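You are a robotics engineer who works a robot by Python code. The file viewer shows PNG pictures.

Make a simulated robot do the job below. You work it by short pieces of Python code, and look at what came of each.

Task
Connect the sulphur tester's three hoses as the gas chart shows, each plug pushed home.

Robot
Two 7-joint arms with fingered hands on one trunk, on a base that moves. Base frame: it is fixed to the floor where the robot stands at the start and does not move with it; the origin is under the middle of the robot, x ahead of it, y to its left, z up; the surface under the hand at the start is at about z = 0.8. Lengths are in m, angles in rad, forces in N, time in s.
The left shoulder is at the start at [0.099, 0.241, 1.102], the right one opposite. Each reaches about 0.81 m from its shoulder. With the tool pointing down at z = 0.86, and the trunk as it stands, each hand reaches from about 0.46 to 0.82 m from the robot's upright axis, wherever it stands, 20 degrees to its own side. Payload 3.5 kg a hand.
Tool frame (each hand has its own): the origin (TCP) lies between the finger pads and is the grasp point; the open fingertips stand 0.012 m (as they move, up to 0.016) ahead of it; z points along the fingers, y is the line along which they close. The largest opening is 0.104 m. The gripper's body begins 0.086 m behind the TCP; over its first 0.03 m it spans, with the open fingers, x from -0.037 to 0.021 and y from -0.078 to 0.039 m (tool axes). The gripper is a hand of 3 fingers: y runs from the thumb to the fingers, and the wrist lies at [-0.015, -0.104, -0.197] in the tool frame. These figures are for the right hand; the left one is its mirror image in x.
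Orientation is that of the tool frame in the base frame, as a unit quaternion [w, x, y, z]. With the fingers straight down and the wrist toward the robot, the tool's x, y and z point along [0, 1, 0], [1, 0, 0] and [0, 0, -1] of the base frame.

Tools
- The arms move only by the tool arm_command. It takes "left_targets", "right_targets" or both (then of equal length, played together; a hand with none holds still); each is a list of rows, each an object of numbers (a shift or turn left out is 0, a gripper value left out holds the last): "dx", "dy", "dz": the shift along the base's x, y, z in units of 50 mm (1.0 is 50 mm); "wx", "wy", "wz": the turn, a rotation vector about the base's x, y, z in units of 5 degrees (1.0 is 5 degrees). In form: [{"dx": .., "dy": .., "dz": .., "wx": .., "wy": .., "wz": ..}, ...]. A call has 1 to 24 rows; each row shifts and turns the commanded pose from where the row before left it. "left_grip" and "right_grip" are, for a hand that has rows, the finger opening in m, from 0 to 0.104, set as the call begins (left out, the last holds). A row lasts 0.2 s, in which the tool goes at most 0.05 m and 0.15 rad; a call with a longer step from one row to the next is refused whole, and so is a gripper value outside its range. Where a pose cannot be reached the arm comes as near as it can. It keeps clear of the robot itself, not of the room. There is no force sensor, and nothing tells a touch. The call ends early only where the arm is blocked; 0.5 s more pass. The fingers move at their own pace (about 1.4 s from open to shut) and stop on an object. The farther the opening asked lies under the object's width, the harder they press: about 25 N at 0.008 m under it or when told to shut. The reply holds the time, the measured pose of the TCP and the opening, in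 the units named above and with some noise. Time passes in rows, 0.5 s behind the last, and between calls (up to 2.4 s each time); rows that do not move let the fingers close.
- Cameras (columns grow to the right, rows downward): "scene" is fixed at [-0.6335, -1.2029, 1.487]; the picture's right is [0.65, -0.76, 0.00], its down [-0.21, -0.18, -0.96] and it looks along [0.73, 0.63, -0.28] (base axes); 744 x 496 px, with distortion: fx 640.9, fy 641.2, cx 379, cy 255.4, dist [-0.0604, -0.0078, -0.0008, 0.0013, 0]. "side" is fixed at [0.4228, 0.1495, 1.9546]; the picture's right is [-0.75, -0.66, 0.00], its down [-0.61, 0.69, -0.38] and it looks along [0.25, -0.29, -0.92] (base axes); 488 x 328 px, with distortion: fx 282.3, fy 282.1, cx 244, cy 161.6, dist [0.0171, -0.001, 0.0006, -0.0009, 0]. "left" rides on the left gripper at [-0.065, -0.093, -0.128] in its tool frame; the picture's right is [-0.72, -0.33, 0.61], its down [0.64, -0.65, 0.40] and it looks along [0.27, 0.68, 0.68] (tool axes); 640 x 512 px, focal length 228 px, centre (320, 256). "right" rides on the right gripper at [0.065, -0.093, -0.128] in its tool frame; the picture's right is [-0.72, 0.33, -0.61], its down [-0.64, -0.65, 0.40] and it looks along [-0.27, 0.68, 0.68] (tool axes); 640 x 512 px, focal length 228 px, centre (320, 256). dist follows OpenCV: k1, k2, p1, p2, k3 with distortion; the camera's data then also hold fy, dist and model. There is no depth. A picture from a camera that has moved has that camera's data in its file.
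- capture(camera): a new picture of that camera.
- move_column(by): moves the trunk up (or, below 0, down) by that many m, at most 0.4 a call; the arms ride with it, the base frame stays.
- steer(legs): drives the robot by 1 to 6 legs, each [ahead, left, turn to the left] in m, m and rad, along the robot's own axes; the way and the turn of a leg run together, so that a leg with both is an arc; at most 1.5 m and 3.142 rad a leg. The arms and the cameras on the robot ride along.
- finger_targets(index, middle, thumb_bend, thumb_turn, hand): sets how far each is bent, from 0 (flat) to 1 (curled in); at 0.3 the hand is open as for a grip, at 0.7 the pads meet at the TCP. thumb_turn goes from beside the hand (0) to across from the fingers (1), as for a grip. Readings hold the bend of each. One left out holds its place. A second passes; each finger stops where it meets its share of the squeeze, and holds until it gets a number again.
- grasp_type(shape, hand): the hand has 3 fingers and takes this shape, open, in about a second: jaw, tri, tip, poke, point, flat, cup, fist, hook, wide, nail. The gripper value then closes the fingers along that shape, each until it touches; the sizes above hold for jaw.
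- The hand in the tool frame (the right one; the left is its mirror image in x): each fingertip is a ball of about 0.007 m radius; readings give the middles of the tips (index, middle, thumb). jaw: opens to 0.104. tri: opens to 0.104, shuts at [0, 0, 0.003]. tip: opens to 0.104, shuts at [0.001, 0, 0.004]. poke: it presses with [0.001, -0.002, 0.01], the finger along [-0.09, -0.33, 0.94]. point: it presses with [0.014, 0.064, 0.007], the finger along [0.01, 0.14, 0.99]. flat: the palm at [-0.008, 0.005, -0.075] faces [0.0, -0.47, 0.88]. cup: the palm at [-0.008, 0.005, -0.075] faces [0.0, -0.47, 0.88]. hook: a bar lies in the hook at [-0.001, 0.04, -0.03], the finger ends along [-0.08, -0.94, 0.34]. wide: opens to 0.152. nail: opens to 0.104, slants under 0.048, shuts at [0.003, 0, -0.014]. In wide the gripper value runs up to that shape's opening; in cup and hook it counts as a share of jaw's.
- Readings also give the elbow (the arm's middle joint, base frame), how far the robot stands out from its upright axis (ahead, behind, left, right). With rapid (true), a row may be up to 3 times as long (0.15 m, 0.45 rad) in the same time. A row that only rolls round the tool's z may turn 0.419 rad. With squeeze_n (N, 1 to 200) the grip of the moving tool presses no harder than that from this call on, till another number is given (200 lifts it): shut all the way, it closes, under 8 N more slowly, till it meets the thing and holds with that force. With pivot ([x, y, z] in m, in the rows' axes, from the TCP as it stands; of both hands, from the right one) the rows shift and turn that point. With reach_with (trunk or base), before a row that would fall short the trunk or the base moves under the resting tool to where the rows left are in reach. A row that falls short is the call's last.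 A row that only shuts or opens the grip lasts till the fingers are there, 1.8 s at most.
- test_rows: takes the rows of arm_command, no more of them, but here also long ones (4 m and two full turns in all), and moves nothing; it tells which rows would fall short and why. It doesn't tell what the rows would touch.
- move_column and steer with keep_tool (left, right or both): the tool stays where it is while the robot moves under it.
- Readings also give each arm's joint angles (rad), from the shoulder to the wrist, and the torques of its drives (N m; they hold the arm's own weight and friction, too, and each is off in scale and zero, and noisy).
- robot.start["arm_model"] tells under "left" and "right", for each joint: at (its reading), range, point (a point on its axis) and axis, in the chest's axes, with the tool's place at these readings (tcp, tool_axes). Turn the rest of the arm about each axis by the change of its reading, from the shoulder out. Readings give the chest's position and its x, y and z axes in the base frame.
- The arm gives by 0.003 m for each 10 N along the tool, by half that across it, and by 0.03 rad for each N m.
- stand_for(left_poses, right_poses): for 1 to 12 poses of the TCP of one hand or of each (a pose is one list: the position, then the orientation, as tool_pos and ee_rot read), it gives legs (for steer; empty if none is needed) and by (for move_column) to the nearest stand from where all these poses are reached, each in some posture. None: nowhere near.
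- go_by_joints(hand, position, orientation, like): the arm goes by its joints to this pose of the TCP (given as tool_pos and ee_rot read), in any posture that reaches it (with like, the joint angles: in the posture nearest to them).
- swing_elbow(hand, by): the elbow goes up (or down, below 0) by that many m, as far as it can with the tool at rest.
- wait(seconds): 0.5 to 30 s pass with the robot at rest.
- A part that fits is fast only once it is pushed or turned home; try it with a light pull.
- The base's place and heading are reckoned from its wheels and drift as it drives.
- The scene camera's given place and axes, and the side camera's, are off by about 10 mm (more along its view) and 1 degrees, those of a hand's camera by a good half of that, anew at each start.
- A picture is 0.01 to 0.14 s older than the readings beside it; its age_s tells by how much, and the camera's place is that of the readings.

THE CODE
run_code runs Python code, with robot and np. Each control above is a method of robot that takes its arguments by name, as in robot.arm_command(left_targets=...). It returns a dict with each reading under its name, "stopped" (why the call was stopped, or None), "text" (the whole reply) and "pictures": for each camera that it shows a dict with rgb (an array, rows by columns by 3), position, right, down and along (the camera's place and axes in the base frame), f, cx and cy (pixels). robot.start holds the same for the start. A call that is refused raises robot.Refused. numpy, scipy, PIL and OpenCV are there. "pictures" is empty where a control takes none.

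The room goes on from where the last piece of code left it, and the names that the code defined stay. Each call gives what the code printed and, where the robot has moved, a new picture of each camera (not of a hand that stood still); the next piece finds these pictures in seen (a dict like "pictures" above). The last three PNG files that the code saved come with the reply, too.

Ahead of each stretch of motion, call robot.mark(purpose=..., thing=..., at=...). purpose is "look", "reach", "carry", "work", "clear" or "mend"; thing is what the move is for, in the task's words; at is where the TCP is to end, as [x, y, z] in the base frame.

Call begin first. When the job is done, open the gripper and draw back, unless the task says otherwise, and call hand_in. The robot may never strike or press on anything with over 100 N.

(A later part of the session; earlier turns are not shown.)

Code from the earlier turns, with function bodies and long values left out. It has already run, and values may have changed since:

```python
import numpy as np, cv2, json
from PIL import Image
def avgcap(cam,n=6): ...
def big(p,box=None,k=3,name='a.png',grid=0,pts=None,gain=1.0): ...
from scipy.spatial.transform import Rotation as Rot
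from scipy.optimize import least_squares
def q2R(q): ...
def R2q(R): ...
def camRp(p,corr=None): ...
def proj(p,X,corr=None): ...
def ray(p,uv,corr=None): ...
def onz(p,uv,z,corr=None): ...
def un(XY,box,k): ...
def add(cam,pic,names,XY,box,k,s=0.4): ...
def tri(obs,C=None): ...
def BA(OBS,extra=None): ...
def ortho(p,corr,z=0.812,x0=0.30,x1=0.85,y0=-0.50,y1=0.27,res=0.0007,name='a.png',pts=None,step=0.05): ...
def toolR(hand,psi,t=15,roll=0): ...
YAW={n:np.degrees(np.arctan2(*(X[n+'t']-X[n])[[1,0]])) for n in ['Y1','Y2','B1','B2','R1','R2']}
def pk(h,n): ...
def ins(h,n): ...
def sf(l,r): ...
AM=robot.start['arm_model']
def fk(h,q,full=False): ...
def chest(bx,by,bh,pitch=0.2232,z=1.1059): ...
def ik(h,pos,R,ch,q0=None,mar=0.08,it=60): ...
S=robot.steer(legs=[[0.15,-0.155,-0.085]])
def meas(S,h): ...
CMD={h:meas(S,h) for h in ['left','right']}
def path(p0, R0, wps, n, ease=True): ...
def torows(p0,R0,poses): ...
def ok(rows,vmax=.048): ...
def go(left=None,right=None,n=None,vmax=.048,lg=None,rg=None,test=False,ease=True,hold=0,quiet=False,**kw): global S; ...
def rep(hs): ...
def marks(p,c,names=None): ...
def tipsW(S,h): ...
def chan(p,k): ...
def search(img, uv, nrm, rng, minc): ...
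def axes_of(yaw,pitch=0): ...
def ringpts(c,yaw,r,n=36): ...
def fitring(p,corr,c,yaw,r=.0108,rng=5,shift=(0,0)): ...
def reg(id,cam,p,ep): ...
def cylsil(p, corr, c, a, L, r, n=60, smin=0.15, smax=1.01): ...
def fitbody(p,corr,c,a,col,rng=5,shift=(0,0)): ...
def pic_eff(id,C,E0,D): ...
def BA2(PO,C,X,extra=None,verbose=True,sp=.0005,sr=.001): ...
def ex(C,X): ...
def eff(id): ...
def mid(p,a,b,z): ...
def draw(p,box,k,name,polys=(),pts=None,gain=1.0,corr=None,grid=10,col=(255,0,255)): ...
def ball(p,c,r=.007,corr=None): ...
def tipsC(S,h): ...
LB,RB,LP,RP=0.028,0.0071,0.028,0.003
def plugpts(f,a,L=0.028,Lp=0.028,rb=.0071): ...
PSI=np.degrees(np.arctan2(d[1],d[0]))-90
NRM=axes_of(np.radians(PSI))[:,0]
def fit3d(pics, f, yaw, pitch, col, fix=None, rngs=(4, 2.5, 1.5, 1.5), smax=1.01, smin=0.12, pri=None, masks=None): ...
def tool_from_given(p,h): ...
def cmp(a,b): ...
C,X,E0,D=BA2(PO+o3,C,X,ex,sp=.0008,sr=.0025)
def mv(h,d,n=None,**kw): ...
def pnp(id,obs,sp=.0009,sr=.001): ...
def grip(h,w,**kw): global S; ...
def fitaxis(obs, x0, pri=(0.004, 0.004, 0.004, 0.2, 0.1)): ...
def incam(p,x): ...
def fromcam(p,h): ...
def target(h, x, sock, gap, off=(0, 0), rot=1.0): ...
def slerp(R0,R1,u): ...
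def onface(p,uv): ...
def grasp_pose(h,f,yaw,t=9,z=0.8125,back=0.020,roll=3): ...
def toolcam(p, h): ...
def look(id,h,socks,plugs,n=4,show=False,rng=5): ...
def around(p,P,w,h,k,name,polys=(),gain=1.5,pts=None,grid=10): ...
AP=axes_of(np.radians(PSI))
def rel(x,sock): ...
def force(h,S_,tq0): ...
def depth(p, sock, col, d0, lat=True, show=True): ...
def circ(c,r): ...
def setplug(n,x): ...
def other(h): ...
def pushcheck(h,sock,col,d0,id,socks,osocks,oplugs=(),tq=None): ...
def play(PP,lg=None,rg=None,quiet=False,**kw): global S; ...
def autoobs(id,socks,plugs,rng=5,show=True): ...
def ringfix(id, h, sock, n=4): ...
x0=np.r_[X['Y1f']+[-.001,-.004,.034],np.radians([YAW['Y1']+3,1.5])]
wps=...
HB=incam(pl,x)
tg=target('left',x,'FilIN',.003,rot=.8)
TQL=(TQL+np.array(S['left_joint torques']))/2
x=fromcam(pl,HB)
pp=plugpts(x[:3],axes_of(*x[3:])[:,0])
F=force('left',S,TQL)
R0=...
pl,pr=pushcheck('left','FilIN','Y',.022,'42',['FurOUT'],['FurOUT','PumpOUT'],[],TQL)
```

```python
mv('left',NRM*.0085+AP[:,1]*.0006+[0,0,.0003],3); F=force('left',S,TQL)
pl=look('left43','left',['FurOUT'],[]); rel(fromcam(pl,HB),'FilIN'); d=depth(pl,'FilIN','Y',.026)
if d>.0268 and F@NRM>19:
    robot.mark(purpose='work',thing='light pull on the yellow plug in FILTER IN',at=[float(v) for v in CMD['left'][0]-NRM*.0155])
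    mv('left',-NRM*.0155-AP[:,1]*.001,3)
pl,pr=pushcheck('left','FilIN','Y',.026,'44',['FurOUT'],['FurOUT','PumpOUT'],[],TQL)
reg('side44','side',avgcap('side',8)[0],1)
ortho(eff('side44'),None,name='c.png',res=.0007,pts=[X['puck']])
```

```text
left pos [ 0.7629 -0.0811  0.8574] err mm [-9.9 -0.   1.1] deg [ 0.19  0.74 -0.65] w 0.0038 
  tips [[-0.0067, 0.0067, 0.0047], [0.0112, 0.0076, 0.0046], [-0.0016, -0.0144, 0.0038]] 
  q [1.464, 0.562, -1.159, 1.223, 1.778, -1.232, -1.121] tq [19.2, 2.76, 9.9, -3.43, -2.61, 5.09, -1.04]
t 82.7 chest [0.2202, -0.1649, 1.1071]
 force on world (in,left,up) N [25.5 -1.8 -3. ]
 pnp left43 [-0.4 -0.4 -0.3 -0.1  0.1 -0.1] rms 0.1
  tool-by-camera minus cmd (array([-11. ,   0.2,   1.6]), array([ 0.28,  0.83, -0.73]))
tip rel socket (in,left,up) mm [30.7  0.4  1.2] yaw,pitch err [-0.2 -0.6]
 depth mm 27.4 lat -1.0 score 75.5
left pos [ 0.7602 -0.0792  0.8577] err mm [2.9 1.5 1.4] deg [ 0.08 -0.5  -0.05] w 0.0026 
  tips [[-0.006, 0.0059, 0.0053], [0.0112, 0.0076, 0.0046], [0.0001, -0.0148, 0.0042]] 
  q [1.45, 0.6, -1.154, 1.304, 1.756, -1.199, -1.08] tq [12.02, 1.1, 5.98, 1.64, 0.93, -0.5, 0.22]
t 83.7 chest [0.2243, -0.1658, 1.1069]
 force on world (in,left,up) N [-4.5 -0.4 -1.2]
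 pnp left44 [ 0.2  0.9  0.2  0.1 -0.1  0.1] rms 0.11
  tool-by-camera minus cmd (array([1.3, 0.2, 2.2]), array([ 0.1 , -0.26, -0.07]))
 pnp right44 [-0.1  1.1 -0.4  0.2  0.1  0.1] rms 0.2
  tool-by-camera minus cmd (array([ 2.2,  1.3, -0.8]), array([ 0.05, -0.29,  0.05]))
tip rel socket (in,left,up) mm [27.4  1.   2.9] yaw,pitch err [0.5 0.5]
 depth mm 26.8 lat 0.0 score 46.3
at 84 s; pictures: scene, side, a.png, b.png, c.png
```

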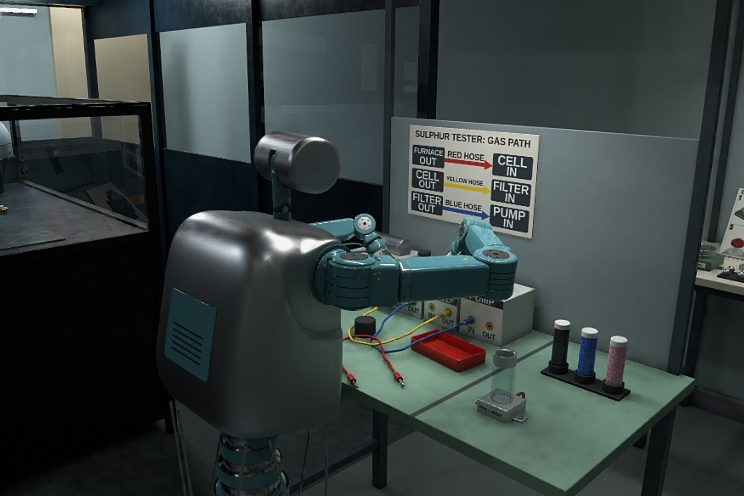

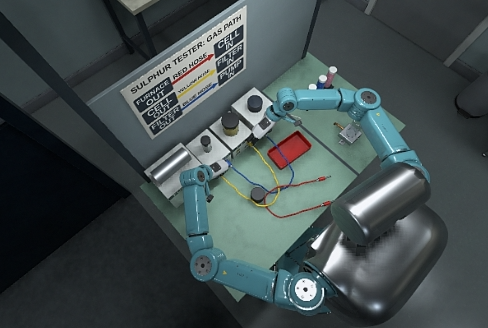

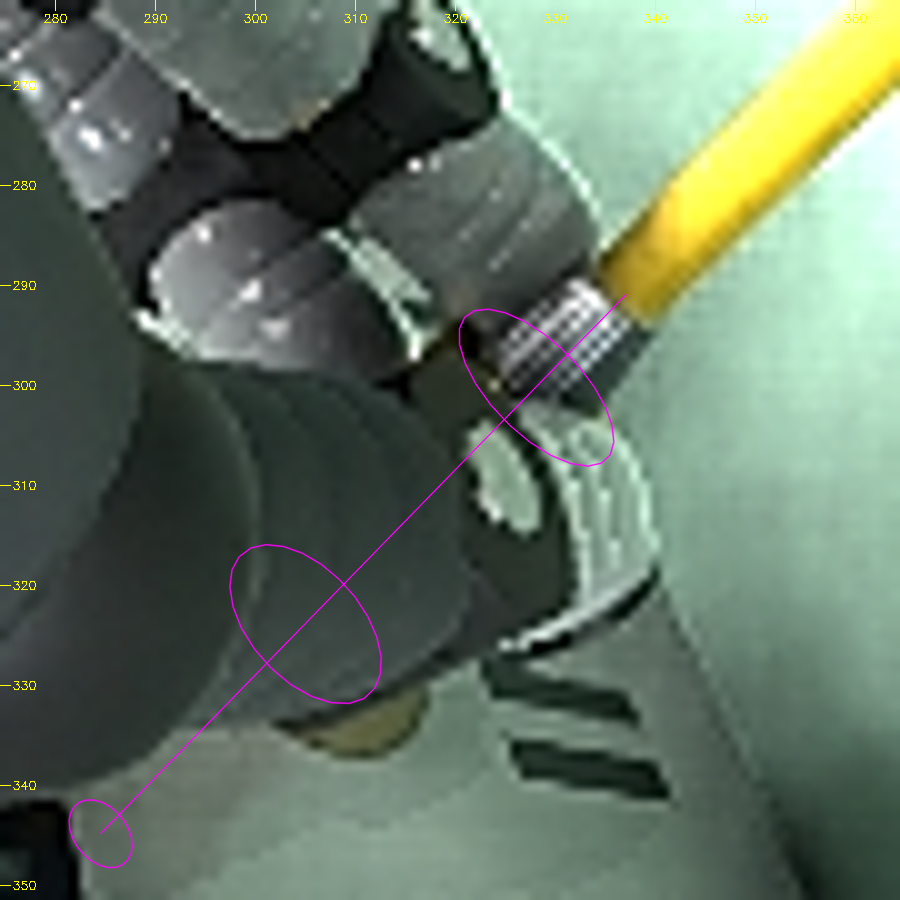

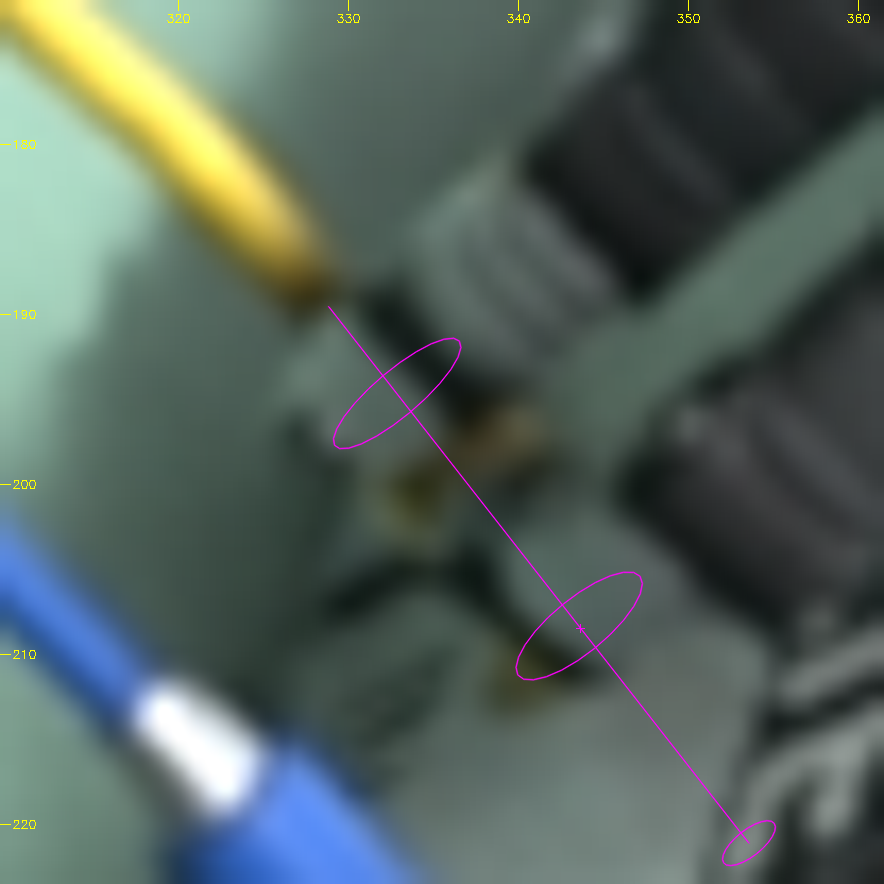

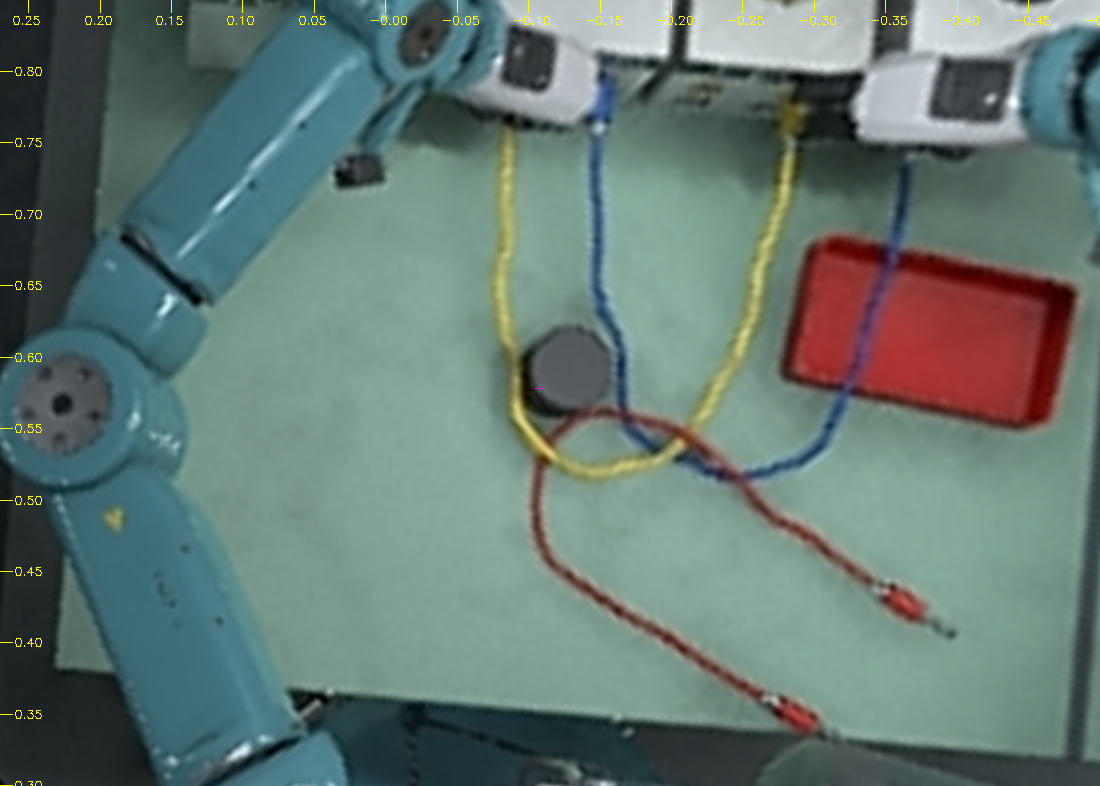

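```python
reg('scene44','scene',avgcap('scene',10)[0],1); ps=eff('scene44'); pd=eff('side44')
R1x,sd,k=fit3d([ps,pd],np.array([.4215,-.374,.8147]),np.radians(-122),0,'R',rngs=(2.5,2,1.5,1.5),pri=[.005,.005,.0003,.1,.01]); print('R1',R1x[:3],np.degrees(R1x[3:]),sd,k)
R2x,sd,k=fit3d([ps,pd],np.array([.341,-.300,.8147]),np.radians(-120),0,'R',rngs=(2.5,2,1.5,1.5),pri=[.005,.005,.0003,.1,.01]); print('R2',R2x[:3],np.degrees(R2x[3:]),sd,k)
pp=plugpts(R1x[:3],axes_of(*R1x[3:])[:,0])+plugpts(R2x[:3],axes_of(*R2x[3:])[:,0])+[circ(X['puck'],.0265)]
draw(ps,(330,305,430,405),10,'a.png',pp,gain=1.5)
draw(pd,(235,160,345,240),10,'b.png',pp,gain=1.2)
print([onz(ps,q,.8077) for q in [(345,382),(400,412)]])
setplug('R1',R1x); setplug('R2',R2x)
ch=(np.array(S['chest position']),np.array(S['chest axes']).T)
for n in ['R1','R2']:
    g=grasp_pose('left',X[n+'f'],YAW[n],z=.812,back=.0246); q,e,el=ik('left',*g,ch,S['left_joint angles']); print(n,g[0],int(e*1000),q.round(2),el.round(2))
    go(left=[(np.array([.70,-.09,.93]),CMD['left'][1]),(np.array([.56,-.17,.94]),toolR('left',-60,9,-3)),(g[0]+[0,0,.06],g[1]),g],test=True)
```

```text
R1 [ 0.4231 -0.3691  0.8179] [-120.4869   -0.1082] [0.0005 0.0005 0.0004 0.0272 0.0102] [40, 44]
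R2 [ 0.3455 -0.2953  0.8176] [-116.2142   -0.0761] [0.0005 0.0005 0.0004 0.0261 0.01  ] [40, 44]
[array([ 0.3347, -0.286 ,  0.8077]), array([ 0.3104, -0.4659,  0.8077])]
R1 [ 0.4355 -0.3479  0.812 ] 41 [ 1.44 -0.32 -1.51  1.09  1.87 -1.74 -2.03] [ 0.53 -0.07  1.05]
Traceback (most recent call last):
  File "code64", line 13, in <module>
    go(left=[(np.array([.70,-.09,.93]),CMD['left'][1]),(np.array([.56,-.17,.94]),toolR('left',-60,9,-3)),(g[0]+[0,0,.06],g[1]),g],test=True)
    ~~^^^^^^^^^^^^^^^^^^^^^^^^^^^^^^^^^^^^^^^^^^^^^^^^^^^^^^^^^^^^^^^^^^^^^^^^^^^^^^^^^^^^^^^^^^^^^^^^^^^^^^^^^^^^^^^^^^^^^^^^^^^^^^^^^^^^^^
  File "code9", line 31, in go
    else: raise Exception('too long')
          ^^^^^^^^^^^^^^^^^^^^^^^^^^^
Exception: too long
at 84 s; pictures: a.png, b.png
```

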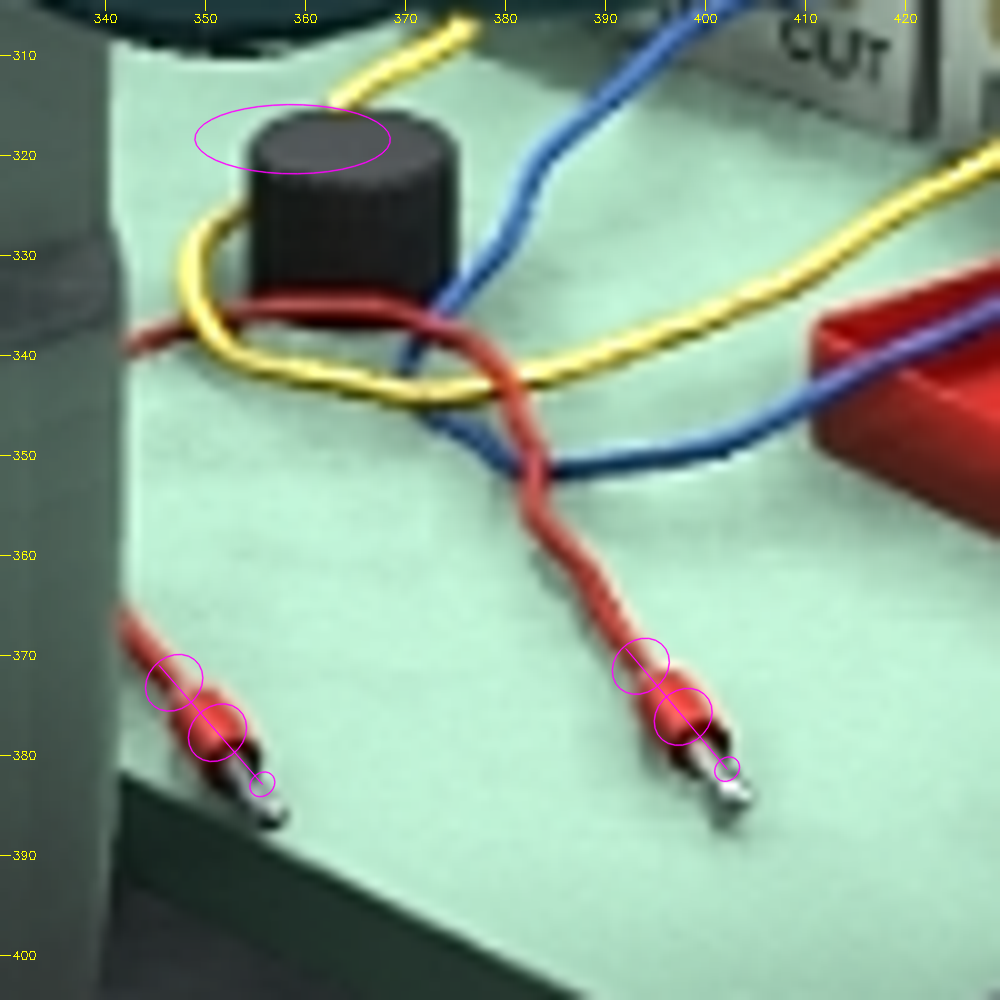

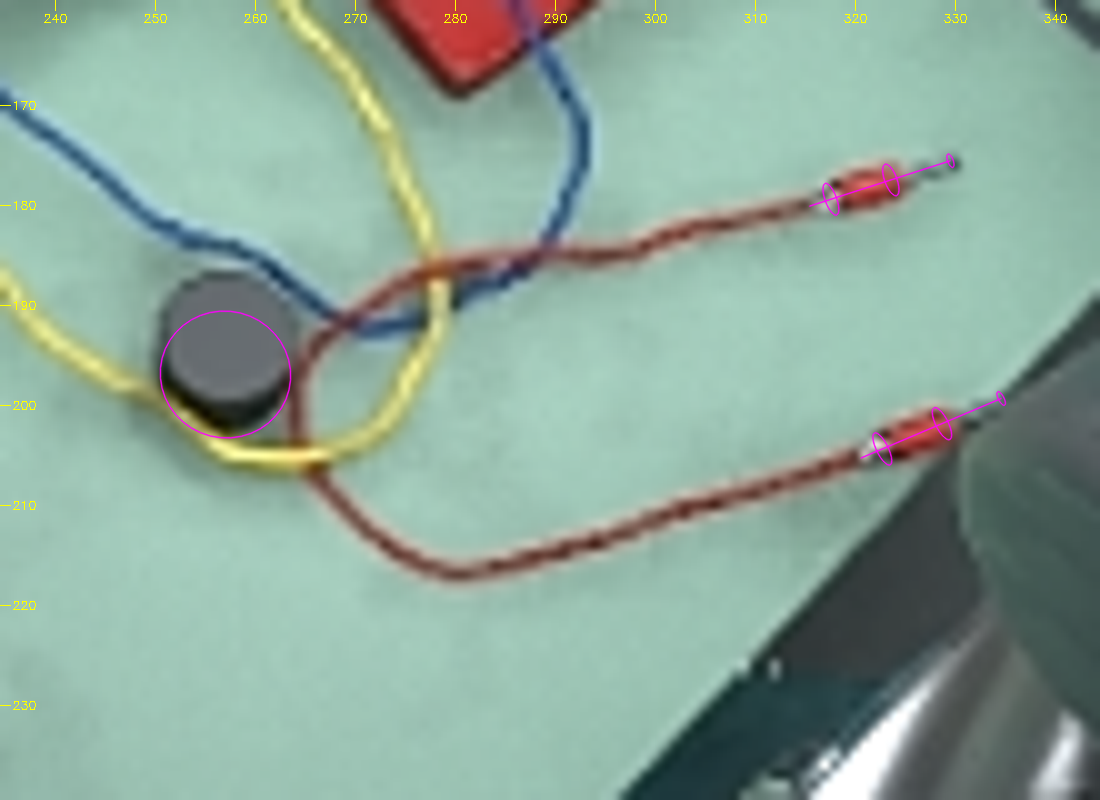

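```python
reg('side50','side',avgcap('side',8)[0],1); reg('scene50','scene',avgcap('scene',8)[0],1)
ps=eff('side50'); pc=eff('scene50')
big(ps,None,2.6,'a.png',grid=50,gain=1.2)
big(pc,None,1.8,'b.png',grid=50,gain=1.2)
ortho(ps,None,z=.8147,x0=.25,x1=.85,y0=-.75,y1=.15,res=.0008,name='c.png')
print(S['text'])
```

```text
clock: 83.7
left_tool_pos: [0.7602, -0.0792, 0.8577]
left_ee_rot: [0.029, 0.995, -0.053, 0.074]
left_width: 0.0026
left_shape: jaw
left_bend: [0.69, 0.7, 0.66, 1.0]
left_fingertips: [[-0.006, 0.0059, 0.0053], [0.0112, 0.0076, 0.0046], [0.0001, -0.0148, 0.0042]]
left_joint angles: [1.45, 0.6, -1.154, 1.304, 1.756, -1.199, -1.08]
left_joint torques: [12.02, 1.1, 5.98, 1.64, 0.93, -0.5, 0.22]
left_elbow: [0.5278, 0.1961, 1.0266]
right_tool_pos: [0.7289, -0.2849, 0.9134]
right_ee_rot: [0.082, 0.086, 0.993, -0.006]
right_width: 0.0317
right_shape: jaw
right_bend: [0.59, 0.59, 0.58, 1.0]
right_fingertips: [[0.0061, 0.0223, 0.0034], [-0.0111, 0.022, 0.0023], [0.0, -0.0227, 0.0032]]
right_joint angles: [1.738, 0.548, -1.454, 1.445, 1.785, -1.04, -0.716]
right_joint torques: [12.69, 0.41, 6.04, 0.74, 0.21, 0.55, -0.06]
right_elbow: [0.4826, -0.5676, 1.0911]
left joints allow a turn about the tool's z of: [1.222, -3.84]
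trunk travel left (down, up): [-0.2, 0.554]
robot x, y, heading: [0.1424, -0.1567, -0.087]
stands out: [0.649, 0.24, 0.464, 0.442]
chest position: [0.2243, -0.1658, 1.1069]
chest axes: [[0.9711, -0.089, -0.2214], [0.0913, 0.9958, 0.0], [0.2205, -0.0202, 0.9752]]
at 84 s; pictures: a.png, b.png, c.png
```

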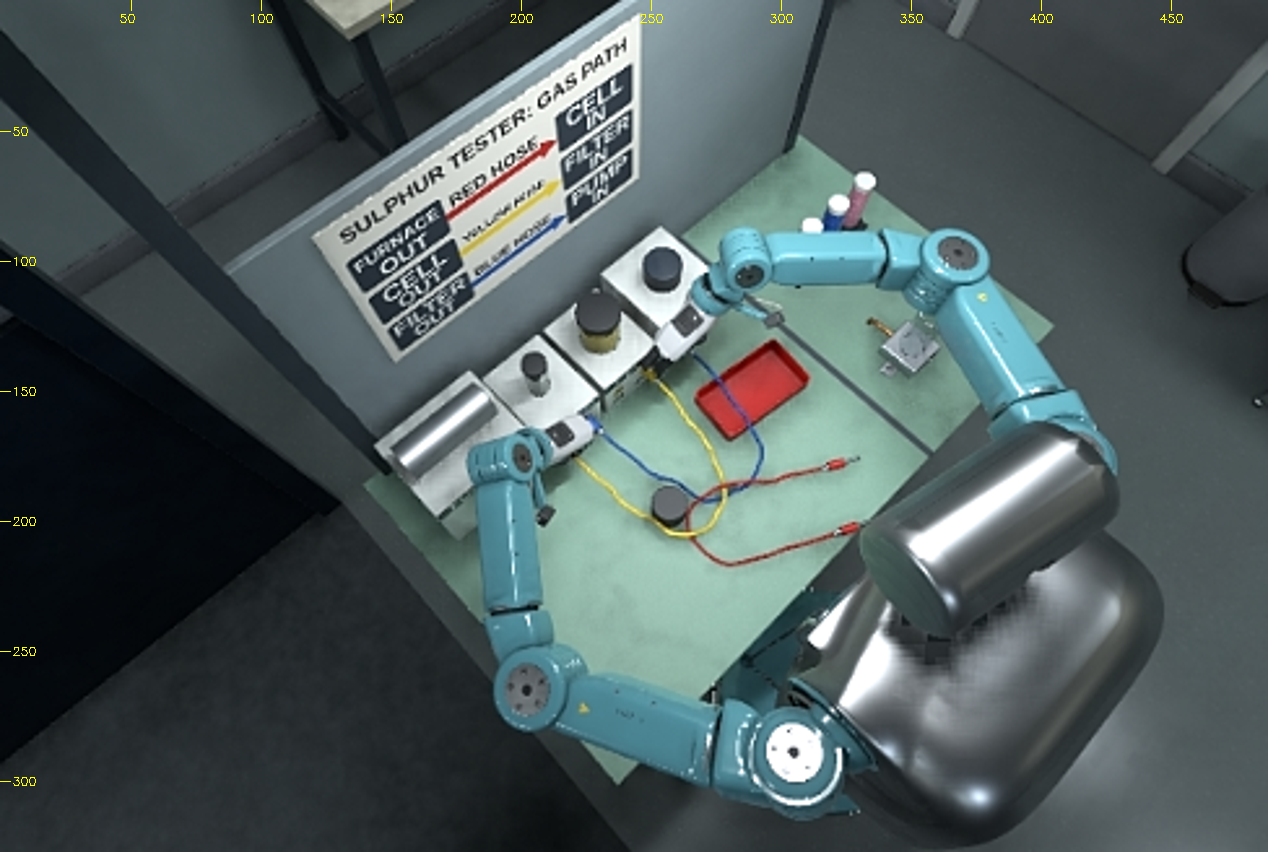

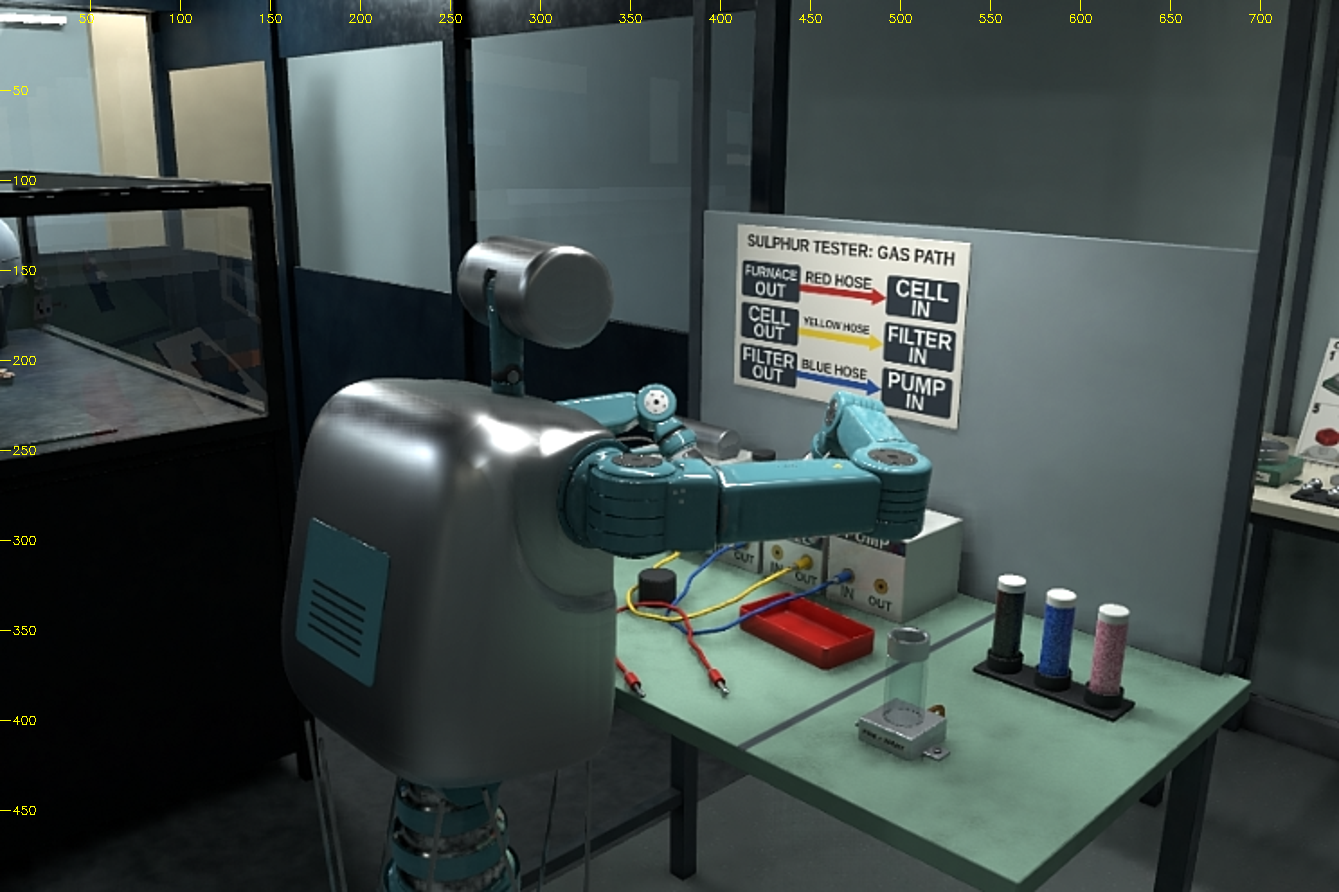

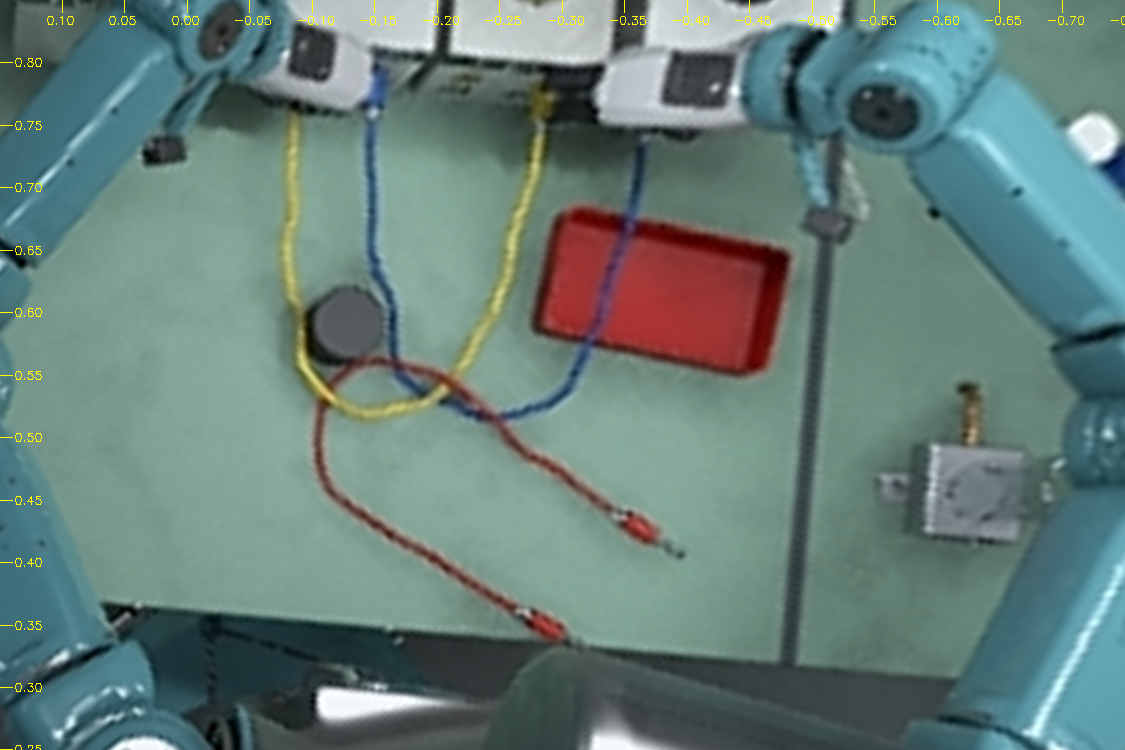

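```python
R1f=np.array([0.421,-0.374,.8147]); R2f=np.array([0.342,-0.301,.8147])
def PQ(pr): return list(pr[0])+list(R2q(pr[1]))
def gpz(h,f,yaw): return grasp_pose(h,f,yaw,z=.8120 if h=='left' else .8128,back=.0246 if h=='left' else .0263)
def ins(h,s,d=.02):
    p=X[s]-NRM*d; p=p.copy(); p[2]=.855; return p,toolR(h,PSI,9,3 if h=='right' else -3)
print(list(X.keys()))
G={(h,n):gpz(h,f,y) for h in ['left','right'] for n,f,y in [('R1',R1f,-122),('R2',R2f,-118)]}
Ifo={h:ins(h,'FurOUT',.01) for h in ['left','right']}; Ici={h:ins(h,'CellIN',.01) for h in ['left','right']}
for nm,l,r in [('a',[G['left','R1'],Ifo['left']],[G['right','R2'],Ici['right']]),
               ('a0',[G['left','R1']],[G['right','R2']]),
               ('b',[G['left','R1'],Ifo['left']],[]),
               ('c',[],[G['right','R2'],Ici['right']]),
               ('d',[],[G['right','R1'],Ifo['right'],G['right','R2'],Ici['right']]),
               ('d1',[],[G['right','R1'],Ifo['right']]),
               ('e',[G['left','R1'],Ifo['left'],G['left','R2'],Ici['left']],[])]:
    print(nm,end=': '); sf([PQ(p) for p in l],[PQ(p) for p in r])
print(AM['left']['range'],AM['right']['range'])
print(robot.start['text'][:1800])
```

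```text
['B1', 'B1t', 'B2', 'B2t', 'CellIN', 'CellOUT', 'FilIN', 'FilOUT', 'FurIN', 'FurOUT', 'PumpIN', 'PumpOUT', 'R1', 'R1t', 'R2', 'R2t', 'Y1', 'Y1t', 'Y2', 'Y2t', 'cellTFL', 'cellTFR', 'chartBL', 'furTFR', 'puck', 'pumpTFL', 'pumpTFR', 'tabFL', 'Y1f', 'Y2f', 'B1f', 'B2f', 'R1f', 'R2f']
a: legs: None
by: None
a0: legs: [[-0.15, 0.0, 0.0], [0.0, 0.0, -0.524]]
by: -0.1
b: legs: [[0.0, 0.0, -0.524]]
by: 0.0
c: legs: [[0.075, 0.15, 0.0], [0.0, 0.0, 0.524]]
by: 0.2
d: legs: [[0.075, 0.15, 0.0], [0.0, 0.0, 0.524]]
by: 0.2
d1: legs: [[0.0, 0.375, 0.0], [0.0, 0.0, 0.262]]
by: 0.0
e: legs: [[0.0, 0.0, -0.524]]
by: 0.0
[[-1.15192, 2.96706], [-0.40143, 2.56563], [-2.56563, 2.56563], [0.03491, 2.51327], [-2.86234, 2.86234], [-2.00713, 2.00713], [-3.00197, 3.00197]] [[-1.15192, 2.96706], [-0.40143, 2.56563], [-2.56563, 2.56563], [0.03491, 2.51327], [-2.86234, 2.86234], [-2.00713, 2.00713], [-3.00197, 3.00197]]
clock: 0.0
left_tool_pos: [0.4169, 0.1248, 1.1673]
left_ee_rot: [0.0, 0.707, 0.707, 0.0]
left_width: 0.1036
left_shape: jaw
left_bend: [0.3, 0.3, 0.3, 0.97]
left_fingertips: [[-0.0059, 0.0575, 0.0025], [0.0109, 0.0593, 0.0046], [-0.0001, -0.0585, 0.0017]]
left_joint angles: [2.244, 0.579, -1.052, 2.042, 1.609, -2.011, 1.428]
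left_joint torques: [10.14, -0.19, 5.03, -2.99, -0.58, 0.07, -0.01]
left_elbow: [0.3287, 0.3842, 1.2298]
right_tool_pos: [0.4676, -0.2627, 1.226]
right_ee_rot: [-0.001, 0.707, 0.707, 0.0]
right_width: 0.1034
right_shape: jaw
right_bend: [0.3, 0.3, 0.3, 0.97]
right_fingertips: [[0.0054, 0.0585, 0.0031], [-0.0115, 0.0597, 0.0042], [0.0, -0.0592, 0.002]]
right_joint angles: [2.285, 0.845, -1.025, 1.735, 1.534, -2.011, 0.853]
right_joint torques: [7.67, -2.28, 3.3, -1.09, -0.49, 0.47, -0.09]
right_elbow: [0.2854, -0.4493, 1.2186]
trunk travel left (down, up): [-0.2, 0.554]
robot x, y, heading: [0.0003, 0.002, 0.001]
stands out: [0.545, 0.24, 0.456, 0.526]
chest position: [0.0795, -0.0009, 1.1059]
chest axes: [[0.9752, 0.0, -0.2213], [0.0, 1.0, 0.0], [0.2213, 0.0, 0.9752]]
at 84 s; pictures: scene, side
```

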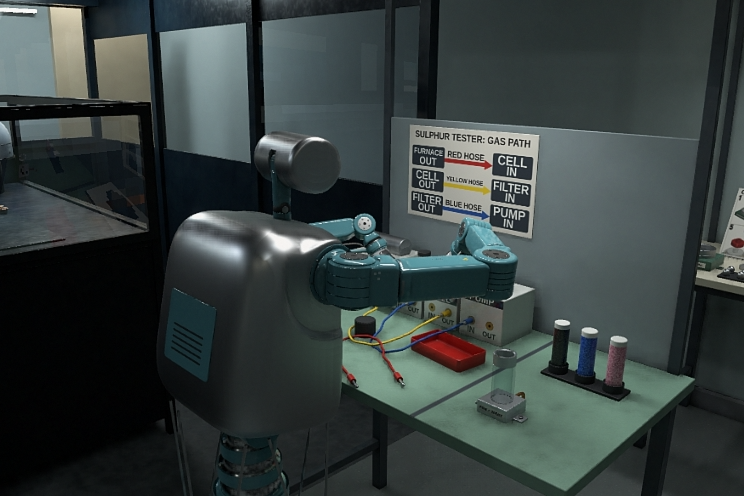

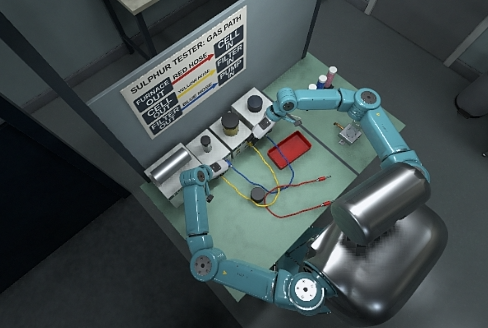

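```python
cP=np.array(S['chest position']); cR=np.array(S['chest axes']).T
def torso_pts(v,n=40):
    cx,cz,ax,ay,az,e=v
    u=np.linspace(-np.pi/2,np.pi/2,n)[:,None]; w=np.linspace(-np.pi,np.pi,2*n)[None]
    sp=lambda t,e: np.sign(t)*np.abs(t)**e
    return np.stack([cx+ax*sp(np.cos(u),e)*sp(np.cos(w),e), ay*sp(np.cos(u),e)*sp(np.sin(w),e), cz+az*sp(np.sin(u),e)+0*w],-1).reshape(-1,3)
def hull(p,P):
    uv=proj(p,P).astype(np.float32); return cv2.convexHull(uv)[:,0]
# silhouette picks
sc=np.array([(284,640),(290,530),(300,440),(320,400),(360,381),(300,705),(360,750),(440,778),(520,781),(580,768),(608,735),(613,660),(613,600)])/1.8
sd=np.array([(1163,620),(1150,570),(1120,532),(1145,680),(1080,765),(1020,828),(970,846),(920,825),(870,780),(805,660),(812,635),(850,580)])/2.6
def res(v):
    P=torso_pts(v)@cR.T+cP; r=[]
    for p,pk,s in [(pc,sc,1),(ps,sd,1)]:
        H=hull(p,P); r+= [cv2.pointPolygonTest(H,(float(a),float(b)),True)/s for a,b in pk]
    return np.array(r)
s=least_squares(res,[0.0,-.13,.14,.19,.25,.45],diff_step=1e-2,x_scale=[.01]*5+[.05],loss='soft_l1')
s=least_squares(lambda v:res(v-1),s.x+1,diff_step=1e-3,x_scale=[.01]*5+[.05],loss='soft_l1'); TV=s.x-1
print(TV.round(3),s.fun.round(1))
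P=torso_pts(TV)@cR.T+cP
for p,k,nm in [(pc,1.8,'a.png'),(ps,2.6,'b.png')]:
    big(p,None,k,nm,gain=1.4); a=np.array(Image.open(nm)); cv2.polylines(a,[((hull(p,P)+.5)*k).astype(np.int32)],True,(255,0,255),1); Image.fromarray(a).save(nm)
```

```text
[-0.031 -0.136  0.136  0.187  0.206  0.34 ] [  5.2   1.3  -0.6   1.7   0.2   0.2   0.5   2.7  -6.2 -10.1 -12.1  -5.2   0.5   0.6  -0.1  -4.9  -5.4  -5.1  -2.8   0.    8.7   8.5   5.1   2.9
   0.2]
at 84 s; pictures: a.png, b.png
```

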